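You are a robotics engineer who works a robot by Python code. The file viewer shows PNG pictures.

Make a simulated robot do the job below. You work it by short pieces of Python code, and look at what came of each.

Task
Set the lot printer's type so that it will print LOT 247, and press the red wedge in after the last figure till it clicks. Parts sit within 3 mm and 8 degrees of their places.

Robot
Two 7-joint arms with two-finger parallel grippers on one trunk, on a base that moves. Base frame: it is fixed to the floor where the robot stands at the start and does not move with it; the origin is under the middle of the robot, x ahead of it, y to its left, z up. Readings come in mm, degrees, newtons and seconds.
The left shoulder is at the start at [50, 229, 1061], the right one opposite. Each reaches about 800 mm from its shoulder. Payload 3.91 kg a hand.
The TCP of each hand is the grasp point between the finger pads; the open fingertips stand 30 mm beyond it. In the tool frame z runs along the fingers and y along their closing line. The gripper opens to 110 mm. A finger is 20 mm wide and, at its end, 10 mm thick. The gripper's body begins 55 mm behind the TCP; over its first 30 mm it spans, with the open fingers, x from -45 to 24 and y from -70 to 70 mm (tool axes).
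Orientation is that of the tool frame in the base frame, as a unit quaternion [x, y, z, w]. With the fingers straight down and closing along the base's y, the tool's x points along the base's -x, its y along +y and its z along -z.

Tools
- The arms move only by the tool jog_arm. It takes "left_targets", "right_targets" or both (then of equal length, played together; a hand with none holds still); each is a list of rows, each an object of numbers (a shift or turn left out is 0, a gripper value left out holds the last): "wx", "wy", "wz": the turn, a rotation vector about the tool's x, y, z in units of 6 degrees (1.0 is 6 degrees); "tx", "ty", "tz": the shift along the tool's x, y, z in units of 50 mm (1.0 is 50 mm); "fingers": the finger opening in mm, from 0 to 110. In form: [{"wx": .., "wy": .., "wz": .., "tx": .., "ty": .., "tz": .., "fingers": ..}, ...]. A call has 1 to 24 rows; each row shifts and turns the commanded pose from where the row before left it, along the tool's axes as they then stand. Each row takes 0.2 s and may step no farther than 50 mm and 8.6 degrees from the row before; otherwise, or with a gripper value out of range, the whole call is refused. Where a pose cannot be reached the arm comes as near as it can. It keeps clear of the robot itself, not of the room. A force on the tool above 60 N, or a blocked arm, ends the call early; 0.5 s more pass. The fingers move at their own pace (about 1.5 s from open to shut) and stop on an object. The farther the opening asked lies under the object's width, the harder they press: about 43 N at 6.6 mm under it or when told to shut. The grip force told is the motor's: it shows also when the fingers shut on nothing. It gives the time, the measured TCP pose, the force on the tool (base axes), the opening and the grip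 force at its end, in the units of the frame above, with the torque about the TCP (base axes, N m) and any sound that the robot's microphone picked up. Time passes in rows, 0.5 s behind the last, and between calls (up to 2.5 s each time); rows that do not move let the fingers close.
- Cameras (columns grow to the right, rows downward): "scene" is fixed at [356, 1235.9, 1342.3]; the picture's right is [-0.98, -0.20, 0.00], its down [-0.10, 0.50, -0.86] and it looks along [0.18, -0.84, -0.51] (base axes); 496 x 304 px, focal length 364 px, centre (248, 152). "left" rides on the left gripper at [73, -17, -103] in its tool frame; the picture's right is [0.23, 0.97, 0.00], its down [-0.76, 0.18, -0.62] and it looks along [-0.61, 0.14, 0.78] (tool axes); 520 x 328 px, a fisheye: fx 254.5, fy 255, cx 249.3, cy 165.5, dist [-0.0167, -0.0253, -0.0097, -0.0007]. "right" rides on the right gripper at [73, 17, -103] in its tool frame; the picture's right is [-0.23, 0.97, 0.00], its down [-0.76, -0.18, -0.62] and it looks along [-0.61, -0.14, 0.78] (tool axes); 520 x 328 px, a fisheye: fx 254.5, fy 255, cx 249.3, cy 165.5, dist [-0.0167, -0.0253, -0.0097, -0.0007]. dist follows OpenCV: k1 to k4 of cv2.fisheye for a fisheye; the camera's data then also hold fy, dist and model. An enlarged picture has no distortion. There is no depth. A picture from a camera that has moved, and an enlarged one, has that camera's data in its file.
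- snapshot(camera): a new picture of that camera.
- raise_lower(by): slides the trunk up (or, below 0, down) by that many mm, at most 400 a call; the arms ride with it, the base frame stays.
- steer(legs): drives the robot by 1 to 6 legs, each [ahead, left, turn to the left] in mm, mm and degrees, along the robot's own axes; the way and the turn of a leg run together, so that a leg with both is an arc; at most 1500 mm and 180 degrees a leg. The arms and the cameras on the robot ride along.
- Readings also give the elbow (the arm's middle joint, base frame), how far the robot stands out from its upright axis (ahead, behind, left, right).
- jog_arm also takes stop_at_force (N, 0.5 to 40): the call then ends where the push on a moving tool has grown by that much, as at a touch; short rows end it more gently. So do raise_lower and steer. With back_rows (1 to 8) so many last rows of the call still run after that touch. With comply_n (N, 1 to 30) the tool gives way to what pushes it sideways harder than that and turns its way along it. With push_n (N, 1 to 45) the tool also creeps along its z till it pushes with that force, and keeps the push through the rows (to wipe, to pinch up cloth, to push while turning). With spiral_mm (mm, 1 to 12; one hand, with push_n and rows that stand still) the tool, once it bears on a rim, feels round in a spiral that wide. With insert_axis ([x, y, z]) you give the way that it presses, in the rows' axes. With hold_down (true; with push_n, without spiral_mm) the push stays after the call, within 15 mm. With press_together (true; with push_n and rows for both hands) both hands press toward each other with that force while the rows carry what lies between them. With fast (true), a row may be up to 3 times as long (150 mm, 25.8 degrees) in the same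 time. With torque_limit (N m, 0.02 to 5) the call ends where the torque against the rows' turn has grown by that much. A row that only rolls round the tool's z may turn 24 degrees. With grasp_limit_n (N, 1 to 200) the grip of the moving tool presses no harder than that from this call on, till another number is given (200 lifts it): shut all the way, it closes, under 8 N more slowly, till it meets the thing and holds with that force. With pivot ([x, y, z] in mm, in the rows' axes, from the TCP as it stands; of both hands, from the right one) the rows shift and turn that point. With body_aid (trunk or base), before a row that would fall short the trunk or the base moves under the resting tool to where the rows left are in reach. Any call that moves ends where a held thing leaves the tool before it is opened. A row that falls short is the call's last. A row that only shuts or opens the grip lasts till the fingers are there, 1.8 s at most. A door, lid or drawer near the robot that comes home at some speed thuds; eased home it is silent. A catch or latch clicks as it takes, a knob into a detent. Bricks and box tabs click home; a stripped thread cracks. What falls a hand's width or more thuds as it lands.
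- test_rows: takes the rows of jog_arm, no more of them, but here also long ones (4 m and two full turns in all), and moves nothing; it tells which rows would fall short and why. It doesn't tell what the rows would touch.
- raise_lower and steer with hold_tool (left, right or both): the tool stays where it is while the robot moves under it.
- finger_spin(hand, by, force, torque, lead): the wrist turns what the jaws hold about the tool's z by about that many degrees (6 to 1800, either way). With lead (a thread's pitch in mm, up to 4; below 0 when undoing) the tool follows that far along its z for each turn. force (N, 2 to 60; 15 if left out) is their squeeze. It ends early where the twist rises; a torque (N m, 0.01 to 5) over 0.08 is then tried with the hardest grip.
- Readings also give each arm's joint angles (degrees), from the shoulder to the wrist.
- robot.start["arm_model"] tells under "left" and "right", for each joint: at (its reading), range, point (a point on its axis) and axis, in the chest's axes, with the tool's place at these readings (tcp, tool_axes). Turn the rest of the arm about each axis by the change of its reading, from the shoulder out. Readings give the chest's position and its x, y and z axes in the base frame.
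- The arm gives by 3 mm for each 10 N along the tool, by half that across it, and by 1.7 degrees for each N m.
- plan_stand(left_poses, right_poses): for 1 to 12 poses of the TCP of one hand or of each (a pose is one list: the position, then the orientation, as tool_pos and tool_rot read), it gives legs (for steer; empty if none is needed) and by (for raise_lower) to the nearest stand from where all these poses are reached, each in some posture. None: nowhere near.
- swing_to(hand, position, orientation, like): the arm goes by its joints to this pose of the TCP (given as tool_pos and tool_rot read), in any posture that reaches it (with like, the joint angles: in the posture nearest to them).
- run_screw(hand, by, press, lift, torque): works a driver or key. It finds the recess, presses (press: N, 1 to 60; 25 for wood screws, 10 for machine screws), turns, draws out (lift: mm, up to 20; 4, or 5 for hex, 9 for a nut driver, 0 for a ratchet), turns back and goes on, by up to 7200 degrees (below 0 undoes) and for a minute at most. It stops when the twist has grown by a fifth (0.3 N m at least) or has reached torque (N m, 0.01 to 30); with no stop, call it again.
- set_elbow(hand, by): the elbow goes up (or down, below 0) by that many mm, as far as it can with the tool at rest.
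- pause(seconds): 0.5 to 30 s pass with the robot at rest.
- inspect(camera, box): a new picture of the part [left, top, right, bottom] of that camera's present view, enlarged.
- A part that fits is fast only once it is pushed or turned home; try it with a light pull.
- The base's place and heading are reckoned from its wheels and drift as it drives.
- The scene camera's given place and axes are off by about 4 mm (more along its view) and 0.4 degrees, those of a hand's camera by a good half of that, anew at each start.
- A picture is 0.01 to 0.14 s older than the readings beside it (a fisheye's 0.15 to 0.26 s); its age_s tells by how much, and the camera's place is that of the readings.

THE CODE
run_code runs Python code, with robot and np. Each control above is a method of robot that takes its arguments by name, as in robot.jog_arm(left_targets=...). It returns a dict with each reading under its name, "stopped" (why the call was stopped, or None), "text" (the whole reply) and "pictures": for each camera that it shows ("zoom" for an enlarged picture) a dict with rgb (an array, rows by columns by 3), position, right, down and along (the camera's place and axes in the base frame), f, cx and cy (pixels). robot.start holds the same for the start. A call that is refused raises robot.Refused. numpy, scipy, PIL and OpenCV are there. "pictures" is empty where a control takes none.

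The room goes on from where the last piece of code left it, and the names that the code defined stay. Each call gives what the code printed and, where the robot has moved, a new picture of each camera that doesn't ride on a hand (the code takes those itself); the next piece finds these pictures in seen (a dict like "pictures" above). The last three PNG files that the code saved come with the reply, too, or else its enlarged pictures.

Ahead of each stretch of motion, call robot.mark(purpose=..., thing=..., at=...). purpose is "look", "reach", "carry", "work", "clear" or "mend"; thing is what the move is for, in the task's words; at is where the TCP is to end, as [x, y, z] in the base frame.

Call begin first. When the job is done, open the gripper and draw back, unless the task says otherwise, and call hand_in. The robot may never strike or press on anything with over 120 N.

Request:
begin()

```text
The code runs in /workdir/runs/start0.
time_s: 0.0
left_tool_pos: [359.6, 282.0, 1100.0]
left_tool_rot: [0.0, 1.0, 0.001, 0.0]
left_contact_force: [0.0, 0.1, 0.8]
left_torque: [-0.05, -0.01, 0.03]
left_gripper_width: 110.2
left_grip_force: 0.1
left_joint angles: [-13.2, 131.2, 36.8, 108.4, 133.6, -92.3, 37.9]
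left_elbow: [113.7, 454.1, 1266.2]
right_tool_pos: [463.5, -442.0, 1025.0]
right_tool_rot: [-0.001, 1.0, 0.0, 0.001]
right_contact_force: [-0.2, -0.6, -0.6]
right_torque: [0.01, -0.02, 0.0]
right_gripper_width: 110.1
right_grip_force: 0.0
right_joint angles: [-30.5, 126.8, 27.8, 81.1, 122.0, -87.3, 8.9]
right_elbow: [161.7, -470.4, 1219.0]
trunk travel left (down, up): [-281.0, 222.0]
robot x, y, heading: [-0.2, -0.8, 0.1]
stands out: [508.0, 295.0, 529.0, 540.0]
chest position: [1.0, 1.4, 1060.5]
chest axes: [[1.0, 0.0, 0.0], [0.0, 1.0, 0.0], [0.0, 0.0, 1.0]]
at 0 s; pictures: scene
```

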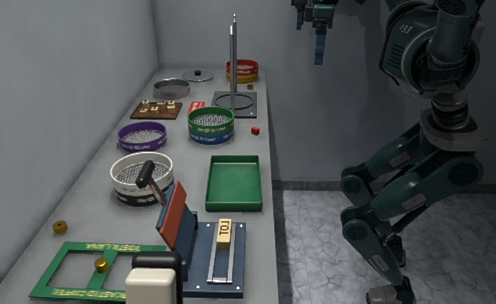

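```python
from PIL import Image
def save(p,name,scale=1):
    im=Image.fromarray(p['rgb'])
    if scale!=1: im=im.resize((im.width*scale,im.height*scale),Image.LANCZOS)
    im.save(name)
print(robot.start.keys())
r=robot.inspect(camera='scene',box=[120,160,290,304]); save(r['pictures']['zoom'],'a.png'); print(r['text'])
r=robot.snapshot(camera='left'); save(r['pictures']['left'],'b.png',2); print(r['text'])
r=robot.snapshot(camera='right'); save(r['pictures']['right'],'c.png',2)
print({k:v for k,v in r['pictures']['right'].items() if k!='rgb'})
print(robot.start['arm_model'])
```

```text
dict_keys(['stopped', 'text', 'time_s', 'left_tool_pos', 'left_tool_rot', 'left_contact_force', 'left_torque', 'left_gripper_width', 'left_grip_force', 'left_joint angles', 'left_elbow', 'right_tool_pos', 'right_tool_rot', 'right_contact_force', 'right_torque', 'right_gripper_width', 'right_grip_force', 'right_joint angles', 'right_elbow', 'trunk travel left (down, up)', 'robot x, y, heading', 'stands out', 'chest position', 'chest axes', 'pictures', 'arm_model'])
2.11 times; it has an f, cx and cy of its own
taken
{'position': array([ 389.4, -424.3, 1127.9]), 'right': array([0.2282, 0.9736, 0.0015]), 'down': array([ 0.761 , -0.1794,  0.6234]), 'along': array([ 0.6072, -0.1412, -0.7819]), 'f': 254.5, 'cx': 249.3, 'cy': 165.5, 'fy': 255.0, 'dist': array([-0.0167, -0.0253, -0.0097, -0.0007]), 'model': 'fisheye', 'age_s': 0.21}
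{'left': {'at': [-13.18, 131.19, 36.8, 108.43, 133.59, -92.3, 37.86], 'range': [[-66.0, 170.0], [-23.0, 147.0], [-147.0, 147.0], [2.0, 144.0], [-164.0, 164.0], [-115.0, 115.0], [-172.0, 172.0]], 'point': [[50.0, 164.6, 0.0], [50.0, 229.0, 0.0], [64.0, 299.0, 59.6], [114.2, 454.4, 203.9], [198.4, 407.4, 221.6], [359.5, 282.5, 229.8], [359.6, 282.6, 174.8]], 'axis': [[0.0, -1.0, 0.0], [0.9737, 0.0, -0.228], [-0.1501, -0.7525, -0.6412], [0.4458, 0.5274, -0.7233], [-0.7897, 0.6122, -0.0404], [-0.6126, -0.7904, -0.0006], [-0.0006, -0.0003, 1.0]], 'slides': [False, False, False, False, False, False, False], 'tcp': [359.6, 282.6, 39.8], 'tool_axes': [[-1.0, -0.0015, -0.0006], [-0.0015, 1.0, 0.0003], [0.0006, 0.0003, -1.0]]}, 'right': {'at': [-30.52, 126.83, 27.81, 81.13, 122.02, -87.31, 8.85], 'range': [[-66.0, 170.0], [-23.0, 147.0], [-147.0, 147.0], [2.0, 144.0], [-164.0, 164.0], [-115.0, 115.0], [-172.0, 172.0]], 'point': [[50.0, -164.6, 0.0], [50.0, -229.0, 0.0], [78.3, -303.4, 48.0], [163.4, -471.5, 157.5], [261.2, -473.5, 163.7], [462.6, -442.4, 154.2], [462.6, -442.4, 99.2]], 'axis': [[0.0, -1.0, 0.0], [-0.8615, 0.0, 0.5078], [0.3044, -0.8004, 0.5164], [-0.0423, 0.5302, 0.8468], [0.9872, 0.1528, -0.0463], [0.153, -0.9882, 0.0003], [0.0006, -0.0002, -1.0]], 'slides': [False, False, False, False, False, False, False], 'tcp': [462.7, -442.4, -35.8], 'tool_axes': [[-1.0, 0.0009, -0.0006], [0.0009, 1.0, -0.0002], [0.0006, -0.0002, -1.0]]}}
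at 0 s; pictures: a.png, b.png, c.png
```

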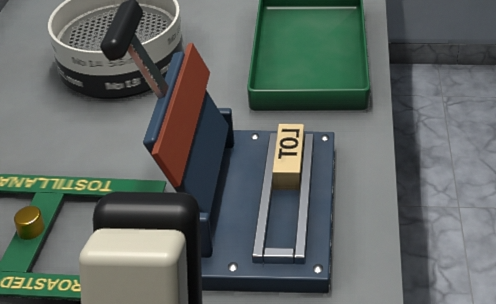

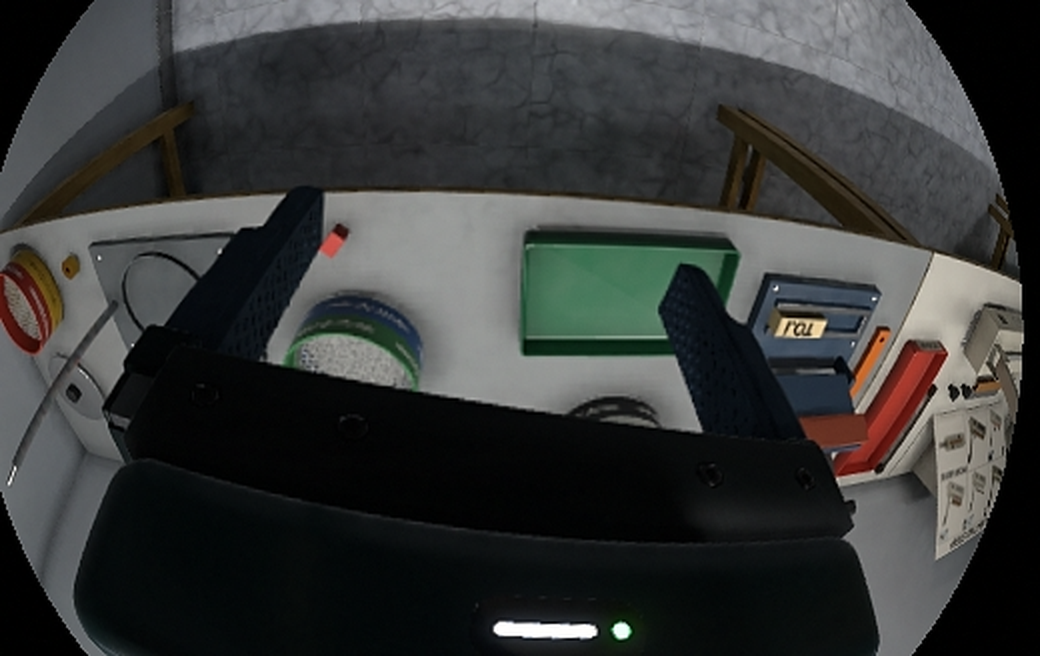

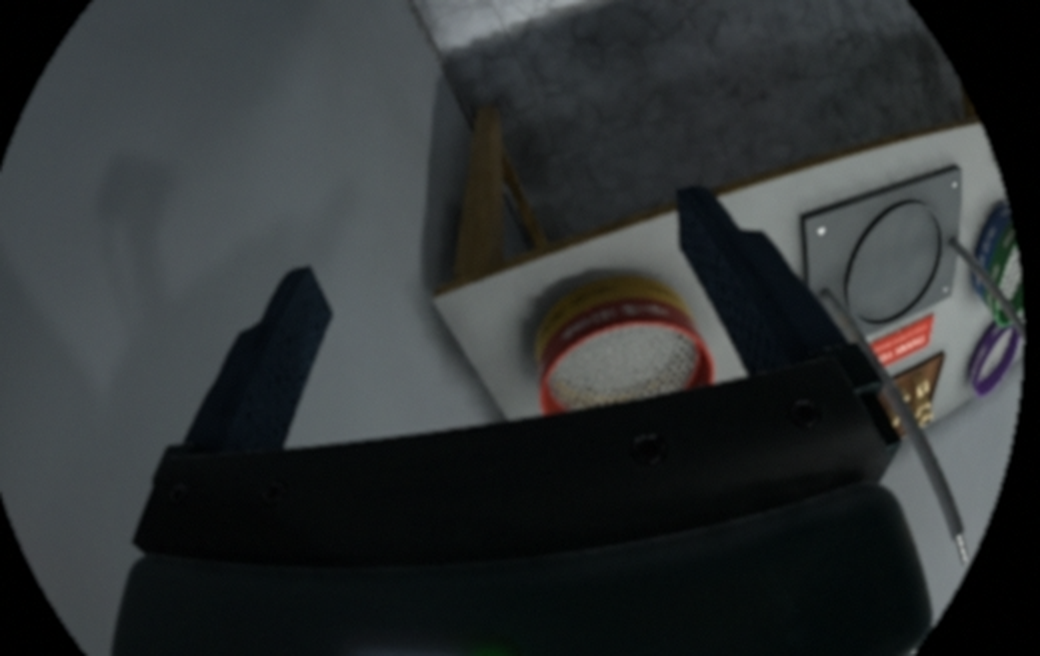

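```python
Z={}
def insp(cam,box,name,scale=2):
    r=robot.inspect(camera=cam,box=box); p=r['pictures']['zoom']; save(p,name+'.png',scale); Z[name]=p
    print(name,p['rgb'].shape,{k:v for k,v in p.items() if k!='rgb'})
    return p
insp('scene',[120,85,200,134],'s_case')
insp('scene',[225,110,290,150],'s_wedge')
insp('scene',[170,205,290,304],'s_pr')
```

```text
s_case (304, 496, 3) {'position': array([ 356. , 1235.9, 1342.3]), 'right': array([-0.979, -0.204,  0.   ]), 'down': array([-0.1045,  0.5014, -0.8589]), 'along': array([ 0.1752, -0.8408, -0.5122]), 'f': 2253.8, 'cx': 793.6, 'cy': 415.5, 'age_s': 0.075}
s_wedge (304, 496, 3) {'position': array([ 356. , 1235.9, 1342.3]), 'right': array([-0.979, -0.204,  0.   ]), 'down': array([-0.1045,  0.5014, -0.8589]), 'along': array([ 0.1752, -0.8408, -0.5122]), 'f': 2762.7, 'cx': 175.8, 'cy': 319.2, 'age_s': 0.075}
s_pr (304, 496, 3) {'position': array([ 356. , 1235.9, 1342.3]), 'right': array([-0.979, -0.204,  0.   ]), 'down': array([-0.1045,  0.5014, -0.8589]), 'along': array([ 0.1752, -0.8408, -0.5122]), 'f': 1116.2, 'cx': 303.3, 'cy': -162.7, 'age_s': 0.075}
at 0 s; pictures: s_case.png, s_wedge.png, s_pr.png
```

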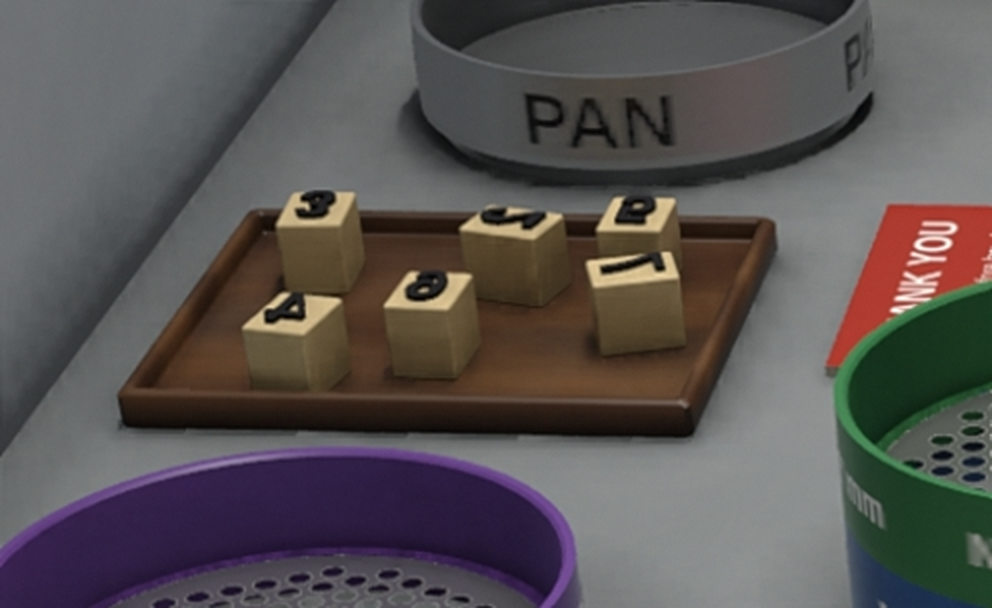

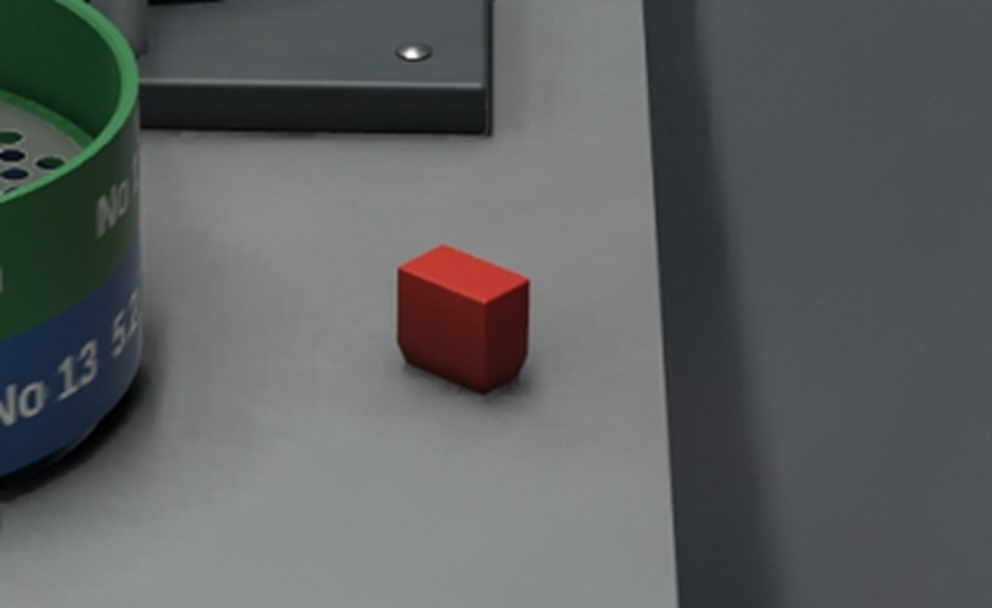

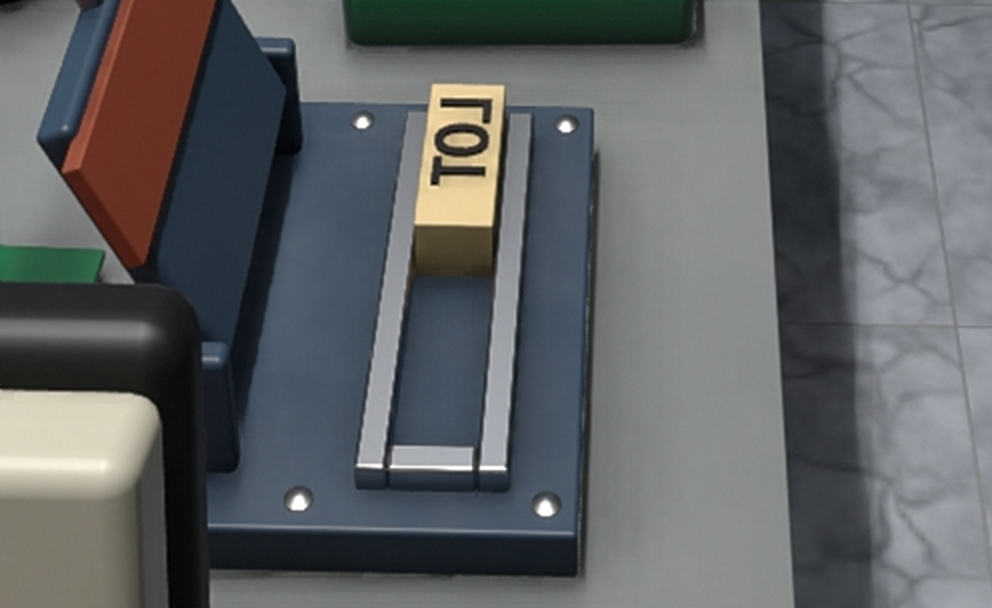

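```python
insp('scene',[135,96,180,122],'s_case2')
insp('left',[360,120,470,190],'l_pr')
insp('left',[145,100,195,135],'l_wedge')
```

```text
s_case2 (304, 496, 3) {'position': array([ 356. , 1235.9, 1342.3]), 'right': array([-0.979, -0.204,  0.   ]), 'down': array([-0.1045,  0.5014, -0.8589]), 'along': array([ 0.1752, -0.8408, -0.5122]), 'f': 4006.7, 'cx': 1245.5, 'cy': 626.0, 'age_s': 0.075}
l_pr (520, 520, 3) {'position': array([ 285.2,  264.5, 1204. ]), 'right': array([-0.228 ,  0.9736, -0.0017]), 'down': array([0.7609, 0.1793, 0.6237]), 'along': array([ 0.6075,  0.141 , -0.7817]), 'f': 632.7, 'cx': -295.7, 'cy': 299.4, 'age_s': 0.19}
l_wedge (520, 520, 3) {'position': array([ 285.2,  264.5, 1204. ]), 'right': array([-0.228 ,  0.9736, -0.0017]), 'down': array([0.7609, 0.1793, 0.6237]), 'along': array([ 0.6075,  0.141 , -0.7817]), 'f': 1939.8, 'cx': 905.3, 'cy': 650.6, 'age_s': 0.19}
at 0 s; pictures: s_case2.png, l_pr.png, l_wedge.png
```

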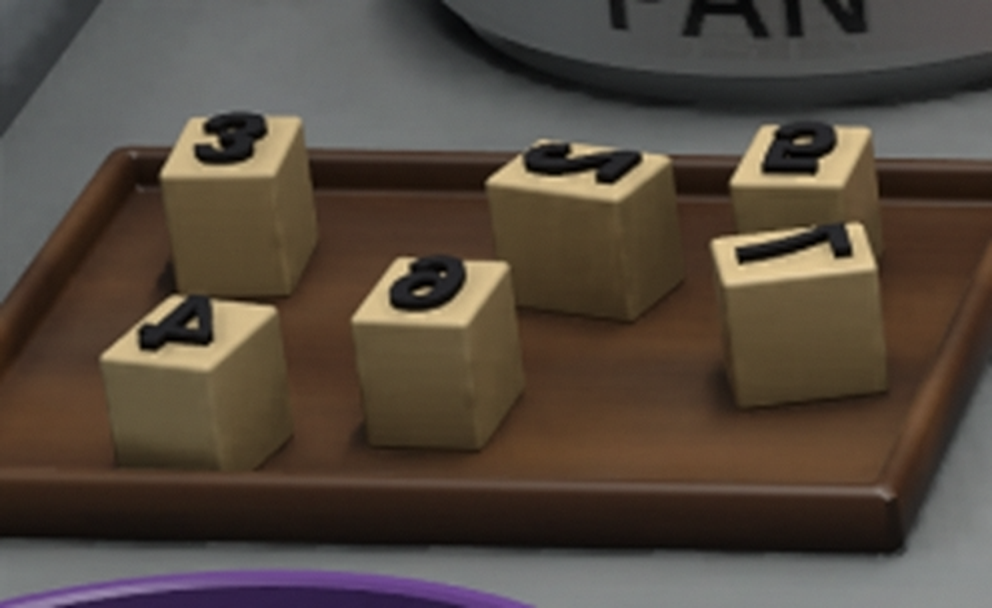

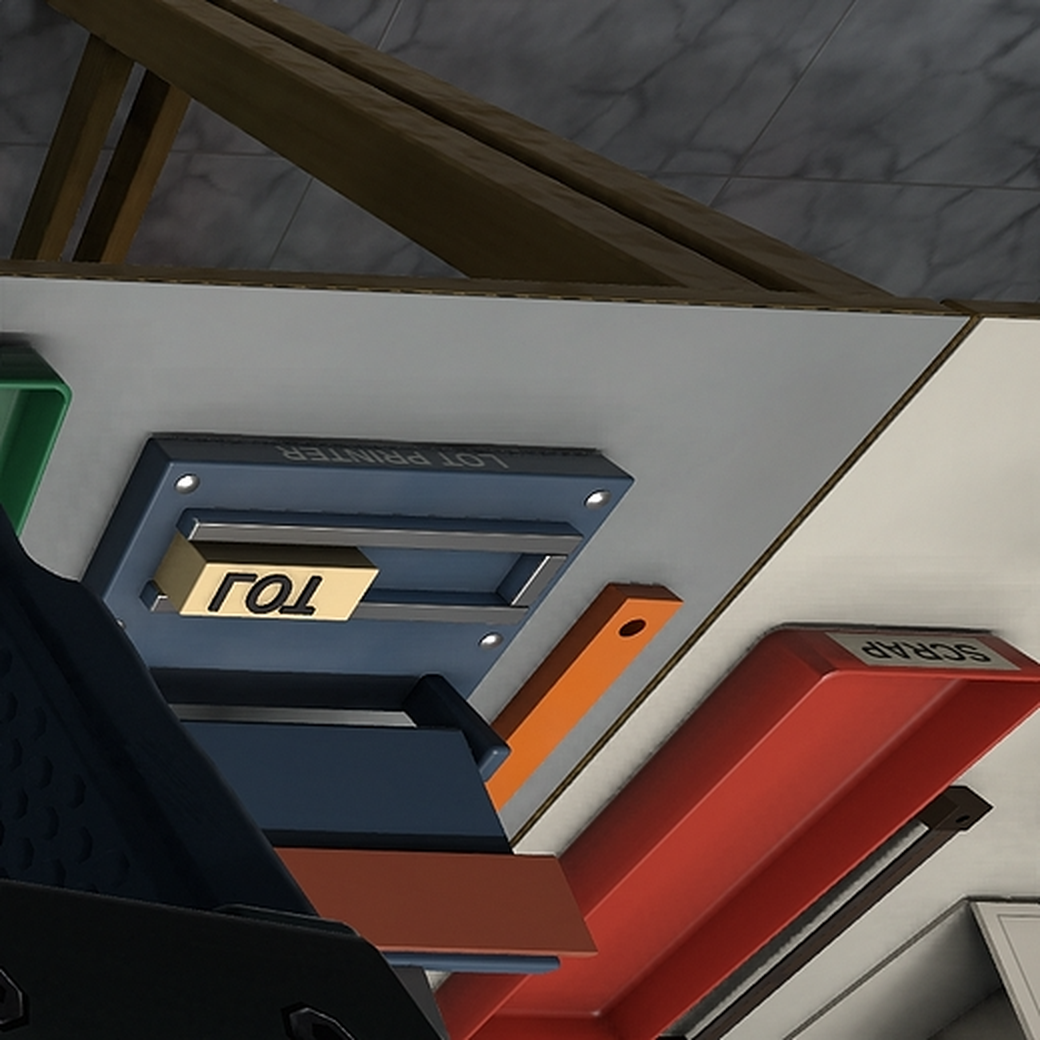

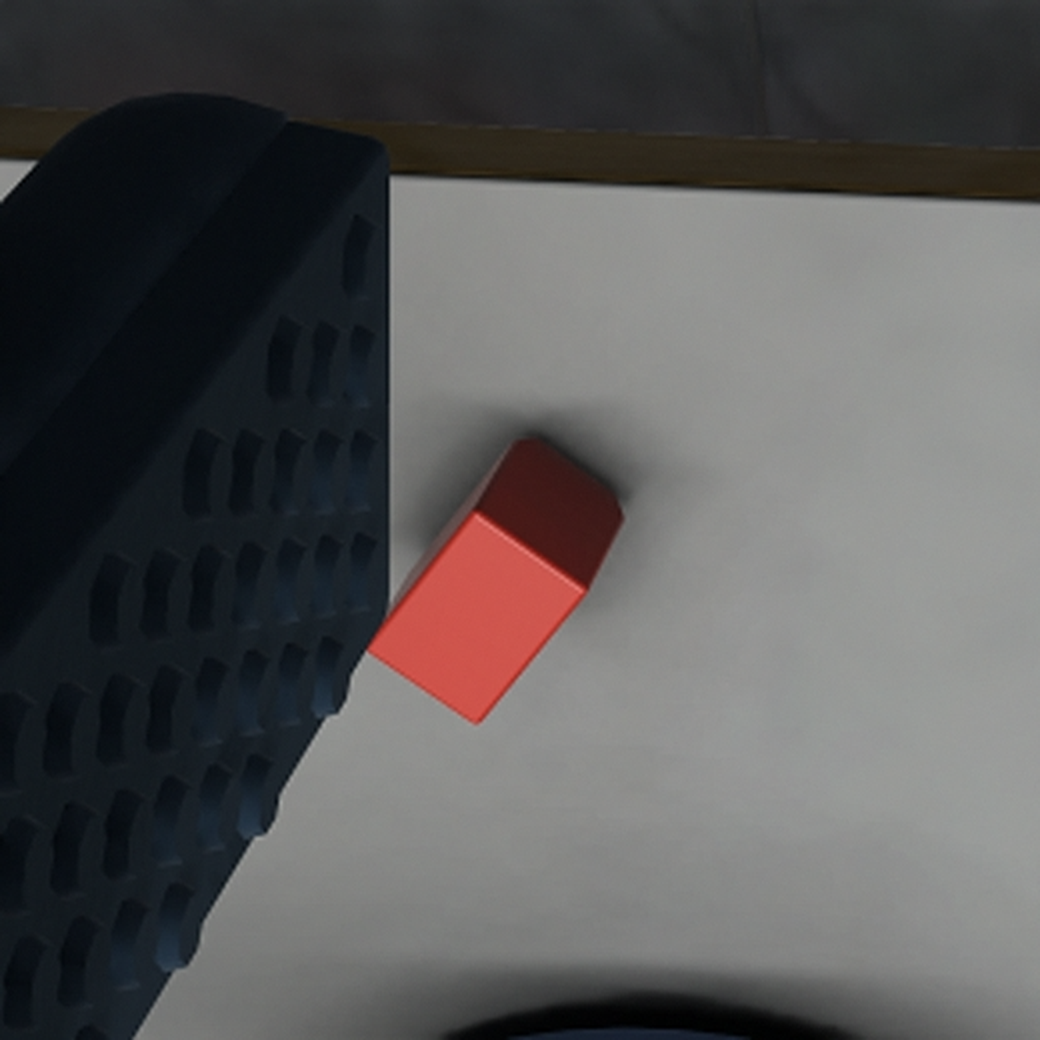

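```python
insp('right',[420,160,490,230],'r_case')
insp('scene',[180,0,360,130],'s_posts')
insp('scene',[110,150,270,304],'s_pr2')
```

```text
r_case (520, 520, 3) {'position': array([ 389.4, -424.3, 1127.9]), 'right': array([0.2282, 0.9736, 0.0015]), 'down': array([ 0.761 , -0.1794,  0.6234]), 'along': array([ 0.6072, -0.1412, -0.7819]), 'f': 612.5, 'cx': -495.8, 'cy': 134.9, 'age_s': 0.21}
s_posts (304, 496, 3) {'position': array([ 356. , 1235.9, 1342.3]), 'right': array([-0.979, -0.204,  0.   ]), 'down': array([-0.1045,  0.5014, -0.8589]), 'along': array([ 0.1752, -0.8408, -0.5122]), 'f': 850.1, 'cx': 196.6, 'cy': 355.4, 'age_s': 0.075}
s_pr2 (304, 496, 3) {'position': array([ 356. , 1235.9, 1342.3]), 'right': array([-0.979, -0.204,  0.   ]), 'down': array([-0.1045,  0.5014, -0.8589]), 'along': array([ 0.1752, -0.8408, -0.5122]), 'f': 717.6, 'cx': 362.5, 'cy': 3.9, 'age_s': 0.075}
at 0 s; pictures: r_case.png, s_posts.png, s_pr2.png
```

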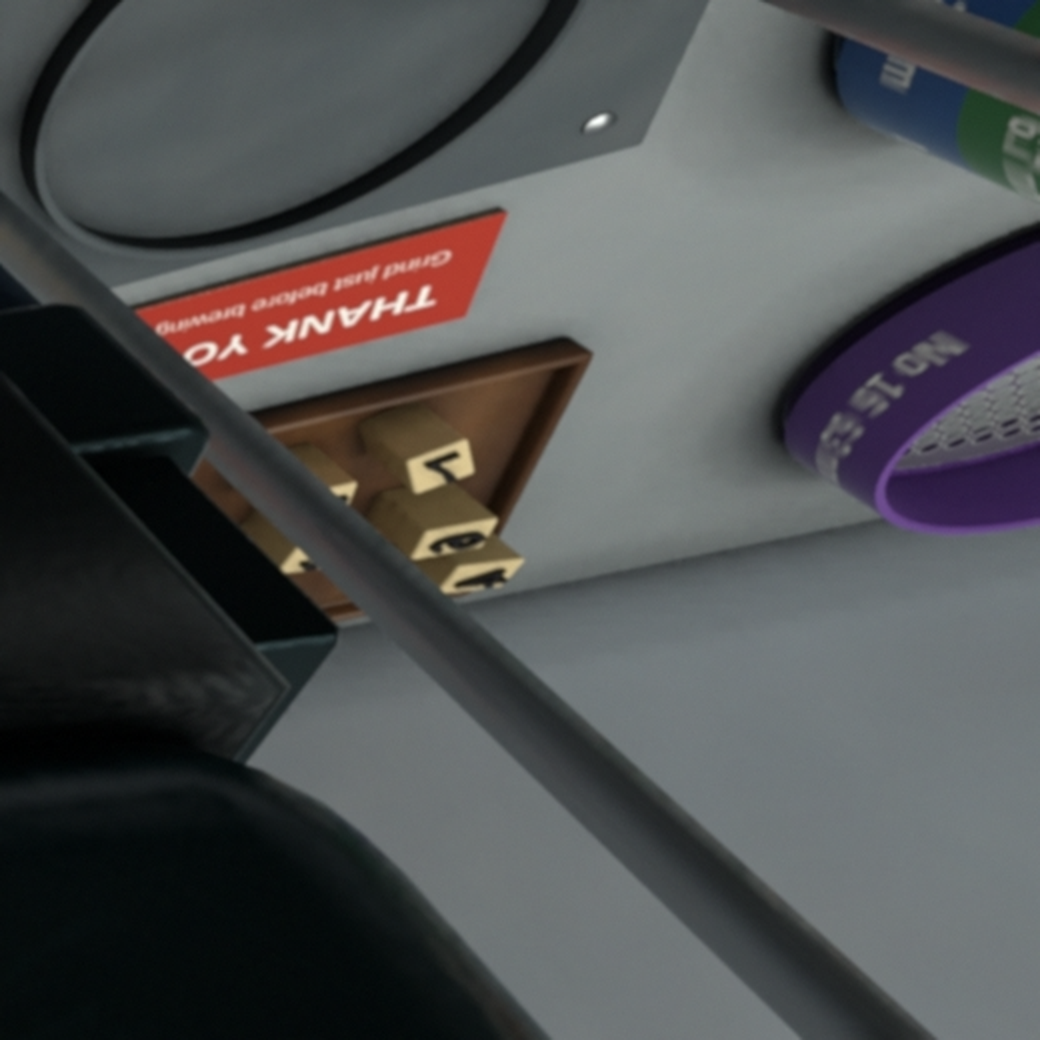

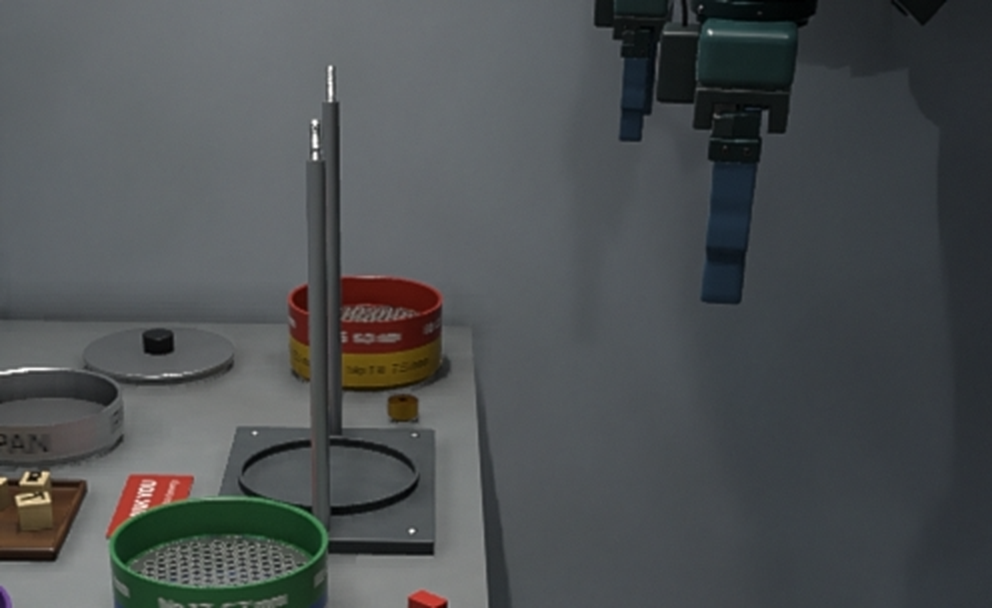

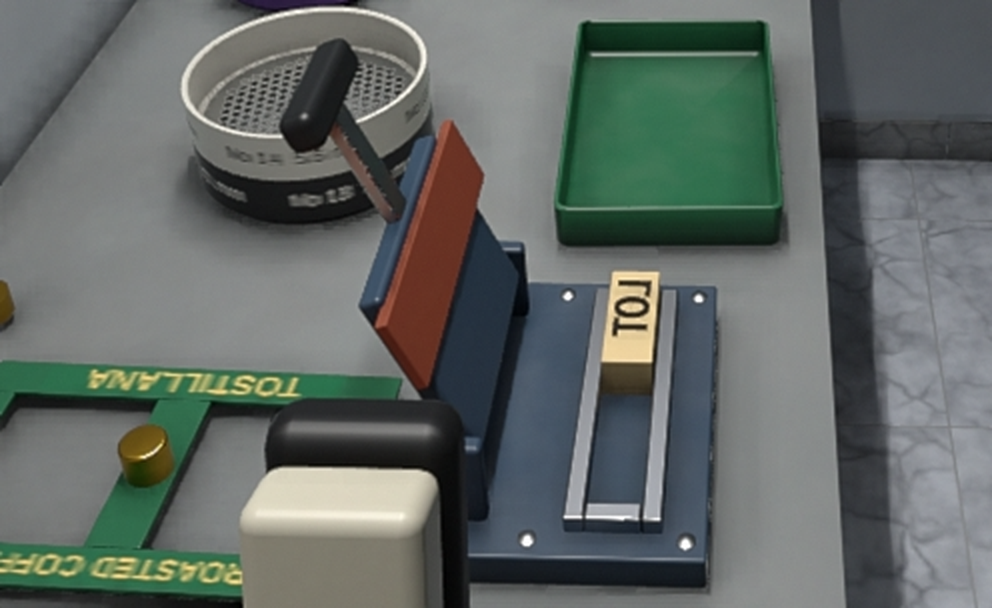

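```python
np.set_printoptions(precision=1,suppress=True,linewidth=150)
def ray(p,uv,s=2):
    if isinstance(p,str): p=Z[p]
    u,v=uv[0]/s,uv[1]/s
    d=p['along']+p['right']*(u-p['cx'])/p['f']+p['down']*(v-p['cy'])/p.get('fy',p['f'])
    return np.array(p['position'],float),d/np.linalg.norm(d)
def tri(*obs):
    A=np.zeros((3,3));b=np.zeros(3);rs=[ray(*o) for o in obs]
    for o,d in rs:
        M=np.eye(3)-np.outer(d,d);A+=M;b+=M@o
    x=np.linalg.solve(A,b)
    return x,[round(float(np.linalg.norm(np.cross(x-o,d))),1) for o,d in rs]
def onz(p,uv,z,s=2):
    o,d=ray(p,uv,s); return o+d*(z-o[2])/d[2]
def proj(p,X,s=2):
    if isinstance(p,str): p=Z[p]
    d=np.asarray(X,float)-p['position']; z=d@p['along']
    return np.stack([(p['cx']+p['f']*(d@p['right'])/z)*s,(p['cy']+p['f']*(d@p['down'])/z)*s],-1)
print('screw -x-y',tri(('s_pr',(566,125)),('l_pr',(186,483))))
print('screw -x+y',tri(('s_pr',(546,504)),('l_pr',(597,498))))
print('screw +x+y',tri(('s_pr',(299,499)),('l_pr',(490,640))))
print('LOT -x-y',tri(('s_pr',(505,86)),('l_pr',(207,561))))
print('LOT +x-y',tri(('s_pr',(432,84)),('l_pr',(180,615))))
print('LOT -x+y',tri(('s_pr',(494,225)),('l_pr',(379,568))))
print('LOT +x+y',tri(('s_pr',(415,224)),('l_pr',(348,620))))
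print('rail -x+y',tri(('s_pr',(508,468)),('l_pr',(584,537))))
print('rail +x+y',tri(('s_pr',(356,466)),('l_pr',(520,623))))
print('wedge',tri(('s_wedge',(529,280)),('l_wedge',(478,512))),tri(('s_wedge',(485,302)),('l_wedge',(585,590))),tri(('s_wedge',(398,267)),('l_wedge',(478,724))),tri(('s_wedge',(443,244)),('l_wedge',(367,651))))
print('tray corner',tri(('s_case',(692,405)),('r_case',(591,354))))
print('card corner',tri(('s_case',(828,368)),('r_case',(466,316))))
print('platen',tri(('s_pr2',(385,330)),('l_pr',(597,952))))
```

```text
screw -x-y (array([492.5, 632.2, 777.8]), [5.0, 5.0])
screw -x+y (array([461. , 797.5, 778.6]), [5.5, 5.5])
screw +x+y (array([534.9, 811.8, 779. ]), [5.3, 5.3])
LOT -x-y (array([512.5, 642.5, 801.5]), [5.1, 5.1])
LOT +x-y (array([538.6, 647.9, 802.4]), [4.7, 4.7])
LOT -x+y (array([499.3, 710.7, 802.1]), [5.0, 5.0])
LOT +x+y (array([525.1, 716.4, 802.7]), [4.9, 4.9])
rail -x+y (array([473.7, 794.9, 788.7]), [5.1, 5.1])
rail +x+y (array([518.4, 804.4, 789. ]), [5.5, 5.5])
wedge (array([537.6, 156.1, 779.8]), [3.8, 3.8]) (array([545.2, 169.2, 780.1]), [3.8, 3.8]) (array([567.3, 156.7, 780.2]), [3.8, 3.8]) (array([559.8, 143.1, 780.1]), [3.6, 3.6])
tray corner (array([856.6, 114.3, 770.1]), [2.4, 2.4])
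card corner (array([832.3,  66.5, 762.3]), [2.8, 2.8])
platen (array([590.5, 814.9, 902.8]), [4.2, 4.2])
at 0 s; pictures: none, as the robot has not moved
```

```python
TH=np.radians(11.5); E1=np.array([np.cos(TH),np.sin(TH),0]); E2=np.array([-np.sin(TH),np.cos(TH),0]); EZ=np.array([0,0,1.])
def uv(X): X=np.asarray(X); return np.array([X@E1,X@E2,X[2]])
def xy(u,v,z): return u*E1+v*E2+z*EZ
for n,a,b in [('7',(793,250),(440,467)),('6',(432,290),(455,540)),('4',(190,333),(482,578))]:
    x,e=tri(('s_case2',a),('r_case',b)); print(n,x,e,uv(x))
for n,c in {'2':[(486,184),(540,139),(668,156),(622,201)],'4':[(101,361),(178,295),(276,306),(209,371)],'7':[(711,238),(862,222),(877,271),(719,289)],'6':[(353,321),(398,257),(510,262),(473,325)],'5':[(730,184),(763,125),(870,127),(844,188)],'3':[(160,177),(191,117),(302,117),(277,179)]}.items():
    P=np.array([uv(onz('s_case2',q,787)) for q in c]); print(n,P.mean(0),[ (round(np.linalg.norm(P[i]-P[i-1]),1), round(np.degrees(np.arctan2(*(P[i]-P[i-1])[1::-1])))) for i in range(4)])
for q in [(321,530),(335,435)]: print('post base',uv(onz('s_posts',q,770)))
for q,b in [((315,120),(321,530)),((331,66),(335,435))]:
    B=onz('s_posts',b,770);o,d=ray('s_posts',q);t=((B-o)@E2)/(d@E2);print('post top',uv(o+t*d))
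print('edge',uv(onz('s_wedge',(645,20),757)),uv(onz('s_pr',(793,600),757)),uv(onz('s_posts',(472,327),757)),uv(onz('l_pr',(0,279),757)),uv(onz('l_pr',(972,319),757)))
S0=robot.start['pictures']['scene']
print('back edge',uv(onz(S0,(160,69),757,1)),uv(onz(S0,(0,283),757,1)))
print('green sieve top',uv(onz('s_posts',(220,545),830)),'purple',uv(onz(S0,(142,132),795,1)),'white',uv(onz('s_pr2',(305,78),830)))
insp('scene',[300,0,496,304],'s_rob',3)
import cv2
def topview(p,c,z,half=80,res=6,name=None):
    # picture: up=+u, right=-v
    if isinstance(p,str): p=Z[p]
    n=int(2*half*res); g=(np.arange(n)+.5)/res-half
    V,U=np.meshgrid(c[1]-g,c[0]-g)
    X=U[...,None]*E1+V[...,None]*E2+z*EZ
    m=proj(p,X,1).astype(np.float32)-.5
    im=cv2.remap(p['rgb'],m[...,0],m[...,1],cv2.INTER_CUBIC)
    if name: Image.fromarray(im).save(name)
    return im
c=uv(onz('s_case2',(490,230),787)); topview('s_case2',c,787,80,5,'top.png');
```

```text
7 [893.6  63.2 787.8] [3.2, 3.2] [ 888.2 -116.3  787.8]
6 [947.1  91.2 788.1] [2.8, 2.8] [946.2 -99.4 788.1]
4 [979.4 115.6 788.2] [2.6, 2.6] [982.8 -82.  788.2]
2 [ 935.8 -158.9  787. ] [(np.float64(26.2), -16), (np.float64(20.6), -104), (np.float64(25.2), 163), (np.float64(20.2), 79)]
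4 [986.3 -89.7 787. ] [(np.float64(19.3), -12), (np.float64(27.5), -103), (np.float64(18.2), 166), (np.float64(26.7), 80)]
7 [ 891.6 -122.5  787. ] [(np.float64(22.1), -75), (np.float64(25.7), -164), (np.float64(21.7), 107), (np.float64(26.6), 17)]
6 [ 949.6 -107.1  787. ] [(np.float64(20.6), -4), (np.float64(26.6), -93), (np.float64(19.7), 174), (np.float64(26.0), 89)]
5 [ 898.  -165.4  787. ] [(np.float64(20.2), -5), (np.float64(26.3), -92), (np.float64(19.1), 178), (np.float64(27.1), 91)]
3 [ 998.9 -168.7  787. ] [(np.float64(20.7), -2), (np.float64(26.8), -87), (np.float64(19.7), -180), (np.float64(27.8), 95)]
post base [ 658.9 -101.6  770. ]
post base [ 654.6 -305.4  770. ]
post top [ 656.2 -101.6 1086.3]
post top [ 652.3 -305.4 1086.3]
edge [ 526.6 -149.   757. ] [541. 704. 757.] [ 518.5 -652.1  757. ] [528.2 429.7 757. ] [533.2 806.9 757. ]
back edge [1052.1 -664.7  757. ] [1083.5  662.1  757. ]
green sieve top [722.2  54.  830. ] purple [943.5  97.6 795. ] white [869.4 370.6 830. ]
s_rob (304, 496, 3) {'position': array([ 356. , 1235.9, 1342.3]), 'right': array([-1. , -0.2,  0. ]), 'down': array([-0.1,  0.5, -0.9]), 'along': array([ 0.2, -0.8, -0.5]), 'f': 363.5, 'cx': 248.0, 'cy': 152.0, 'age_s': 0.075}
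at 0 s; pictures: s_rob.png, top.png
```

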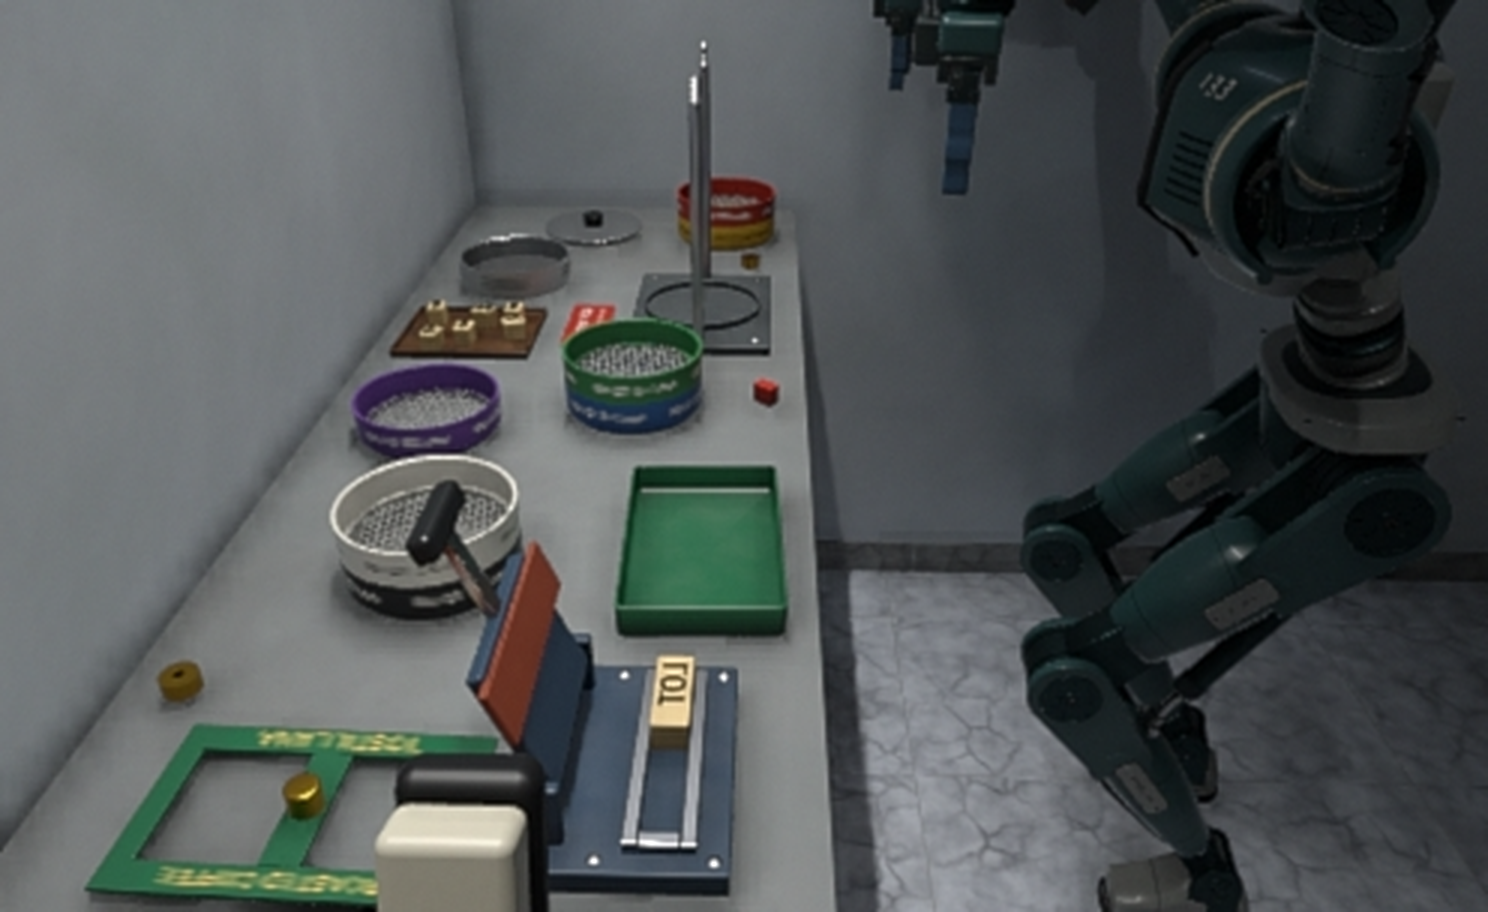

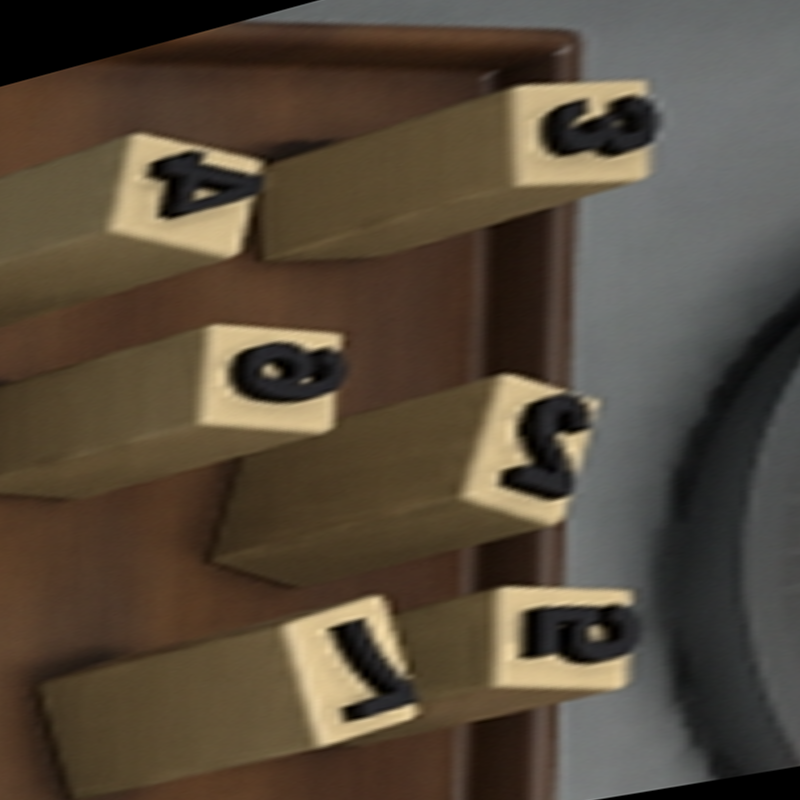

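```python
from scipy.spatial.transform import Rotation as Rot, Slerp
from scipy.optimize import least_squares
TH=np.radians(11.0); E1=np.array([np.cos(TH),np.sin(TH),0]); E2=np.array([-np.sin(TH),np.cos(TH),0])
R0=Rot.from_quat([0,1,0,0])
def Ryaw(psi): return Rot.from_euler('z',np.radians(psi)+TH)*R0
def pose(X,psi): return list(map(float,X))+list(map(float,Ryaw(psi).as_quat()))
P2=np.array([947,36,805]);P4=np.array([980,114,805]);P7=np.array([895,61,805]);PP=np.array([510,724,820]);PP3=np.array([502,764,820]);PW=np.array([552,156,798])
for nm,ps in {'all':[pose(P2,75),pose(P4,-12),pose(P7,-74),pose(PP,90),pose(PP3,90)],'tray':[pose(P2,75),pose(P4,-12),pose(P7,-74)],'wedge':[pose(PW,50),pose(PP3,90)]}.items():
    try: print(nm,robot.plan_stand(left_poses=ps)['text'])
    except Exception as e: print(nm,e)
def ony(p,q,y,s):
    o,d=ray(p,q,s); return o+d*(y-o[1])/d[1]
for nm,q,y in [('chest front',(1140,200),0),('chest low',(1195,255),0),('pelvis front',(1260,350),0),('pelvis front',(1265,410),40),('L knee',(1025,660),120),('R knee',(1022,530),-120),('L thigh top',(1290,460),110),('L thigh mid',(1150,565),120),('L hip',(1390,520),190),('toe',(1100,890),120)]:
    print(nm,ony('s_rob',q,y,3))
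insp('left',[60,0,460,130],'l_under',2);
```

```text
all legs: [[300.0, 225.0, 0.0], [0.0, 0.0, -60.0]]
by: -200.0
tray legs: [[300.0, 0.0, 0.0], [0.0, 0.0, -60.0]]
by: 0.0
wedge legs: [[150.0, 150.0, 0.0]]
by: 0.0
chest front [169.5   0.  970.6]
chest low [100.4   0.  912.5]
pelvis front [  7.7   0.  805. ]
pelvis front [ -3.1  40.  749. ]
L knee [221.2 120.  403.2]
R knee [ 227.4 -120.   441.6]
L thigh top [-21.3 110.  725.8]
L thigh mid [ 98.8 120.  572.2]
L hip [-105.   190.   711.1]
toe [ 62.8 120.   -4. ]
l_under (520, 520, 3) {'position': array([ 285.2,  264.5, 1204. ]), 'right': array([-0.2,  1. , -0. ]), 'down': array([0.8, 0.2, 0.6]), 'along': array([ 0.6,  0.1, -0.8]), 'f': 149.7, 'cx': 198.8, 'cy': 320.9, 'age_s': 0.19}
at 0 s; pictures: scene, l_under.png
```

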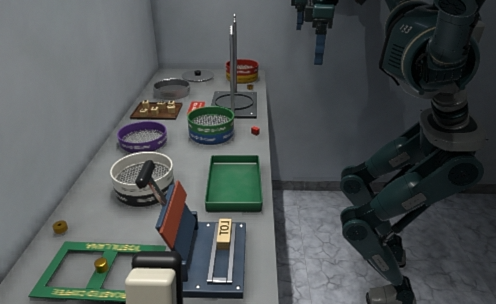

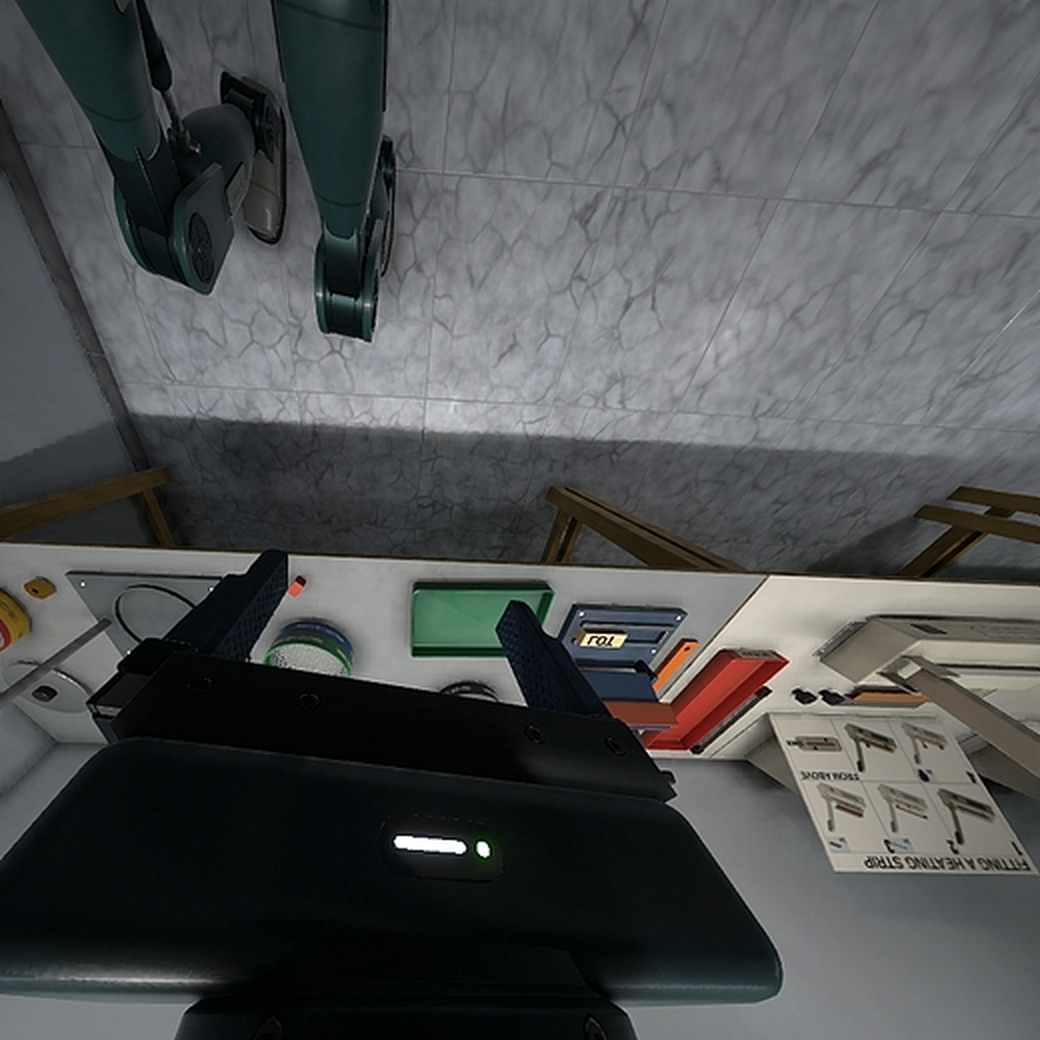

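```python
AM=robot.start['arm_model']['left']
q_at=np.array(AM['at']);rng=np.array(AM['range']);PT=np.array(AM['point']);AX=np.array(AM['axis']);AX/=np.linalg.norm(AX,axis=1)[:,None]
def fk(q):
    R=np.eye(3);t=np.zeros(3);pts=[]
    for i in range(7):
        pts.append(R@PT[i]+t)
        Ri=Rot.from_rotvec(AX[i]*np.radians(q[i]-q_at[i])).as_matrix()
        t=t+R@(PT[i]-Ri@PT[i]);R=R@Ri
    return R@np.array(AM['tcp'])+t,R@np.array(AM['tool_axes']).T,np.array(pts)
def ik(X,Rw,stand,q0,wmid=0.0):
    c,h=stand; Rc=Rot.from_euler('z',h,degrees=True).as_matrix()
    x=Rc.T@(X-c);Rt=Rc.T@Rw.as_matrix()
    def f(q):
        p,R,_=fk(q)
        return np.r_[p-x,300*Rot.from_matrix(R@Rt.T).as_rotvec(),0.02*(q-q0),wmid*((q-rng.mean(1))/(rng[:,1]-rng[:,0])*2)**3]
    s=least_squares(f,np.clip(q0,rng[:,0]+.1,rng[:,1]-.1),bounds=(rng[:,0],rng[:,1]))
    p,R,pts=fk(s.x)
    return s.x,np.linalg.norm(s.fun[:6]),(pts@Rc.T+c)
def segd(pts,post=(657,-101)):
    best=1e9
    for a,b in [(1,3),(3,5)]:
        for t in np.linspace(0,1,20):
            p=uv(pts[a]*(1-t)+pts[b]*t); best=min(best,np.hypot(np.hypot(p[0]-post[0],p[1]-post[1]),max(0,p[2]-1090)))
    return best
def sim(stand,way,q=None,verbose=True):
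    c,h=stand;Rc=Rot.from_euler('z',h,degrees=True)
    q=q_at.copy() if q is None else q
    p,R,_=fk(q);X=Rc.apply(p)+c;psi=h-11
    for nm,X1,ps1 in way:
        worst=0;cl=1e9
        for t in np.linspace(0,1,7)[1:]:
            q,e,pts=ik(X+(X1-X)*t,Ryaw(psi+(ps1-psi)*t),stand,q,0.3);worst=max(worst,e);cl=min(cl,segd(pts))
        X,psi=X1,ps1
        if nm: print('  ',nm,q,'err %.1f post %.0f'%(worst,cl),'elbow',uv(pts[3]))
via=xy(740,300,960)
for (u,v,h) in [(350,-20,-30),(360,0,-25),(340,40,-40)]:
    st=(xy(u,v,1061),h+11);print(u,v,h,st)
    sim(st,[('2',P2,75),('',via,82),('p',PP,90),('',via,40),('4',P4,-12),('',via,40),('p',PP3,90),('',via,10),('7',P7,-74),('',via,10),('p',PP3,90)])
```

```text
350 -20 -30 (array([ 347.4,   47.2, 1061. ]), -19)
   2 [-66.  147.   44.7  88.  113.6 -55.5 145.9] err 64.1 post 224 elbow [ 803.1  164.2 1156.9]
   p [  72.8  141.8 -105.3   83.7  107.6  -66.4   56.4] err 0.0 post 295 elbow [ 418.3  444.  1124.4]
   4 [ 72.1  35.5 -69.9  66.5  72.9 -92.7  46.1] err 0.0 post 262 elbow [809.  169.4 986.7]
   p [  89.   139.6 -100.4   70.9   94.3  -79.9   50.8] err 0.0 post 295 elbow [ 422.1  451.9 1061.3]
   7 [ 73.7  37.5 -78.   87.2  77.1 -91.3   4.2] err 0.0 post 216 elbow [809.8 178.7 992.8]
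   p [ 90.8 139.9 -99.5  70.9  92.4 -81.3  50.9] err 0.0 post 295 elbow [ 421.   451.5 1054.5]
360 0 -25 (array([ 353.4,   68.7, 1061. ]), -14)
   2 [-66.  147.   49.7  92.9 110.  -54.2 148.3] err 109.7 post 235 elbow [ 795.   222.1 1158.3]
   p [ -64.9   35.5   86.    92.4   69.9 -101.3   61.6] err 0.0 post 326 elbow [387.9 456.2 957.8]
   4 [-66.  147.   43.9  84.4 115.6 -55.2  49.8] err 76.4 post 288 elbow [ 795.4  223.1 1156.6]
   p [  62.1  133.7 -104.8   81.   117.9  -60.4   52.1] err 0.0 post 326 elbow [ 439.9  477.4 1150.3]
   7 [-66.  147.   49.3  98.  107.8 -55.5   4.4] err 72.0 post 216 elbow [ 795.   222.1 1158.2]
   p [ -62.3   39.8   88.    81.    66.3 -102.    53.6] err 0.7 post 326 elbow [411.8 464.4 955.8]
340 40 -40 (array([ 326.1,  104.1, 1061. ]), -29)
   2 [-66.  147.   39.9  81.7 118.7 -55.8 146.8] err 44.0 post 220 elbow [ 818.7  143.6 1155.6]
   p [ 126.4  147.   -76.4   75.4   49.6 -115.    46.7] err 70.8 post 313 elbow [488.6 455.9 916.8]
   4 [ 83.4  43.5 -91.3  67.2  87.9 -82.8  51.9] err 0.0 post 284 elbow [ 834.9  183.3 1033.4]
   p [ 131.3  147.   -69.4   72.3   39.3 -115.    37.1] err 60.7 post 313 elbow [496.8 448.3 901.4]
   7 [ 83.9  43.3 -92.8  86.1  86.  -82.7   9.2] err 0.0 post 216 elbow [ 835.   181.9 1034.5]
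   p [ 131.3  147.   -69.4   72.3   39.3 -115.    37.1] err 60.7 post 313 elbow [496.8 448.3 901.4]
at 0 s; pictures: none, as the robot has not moved
```

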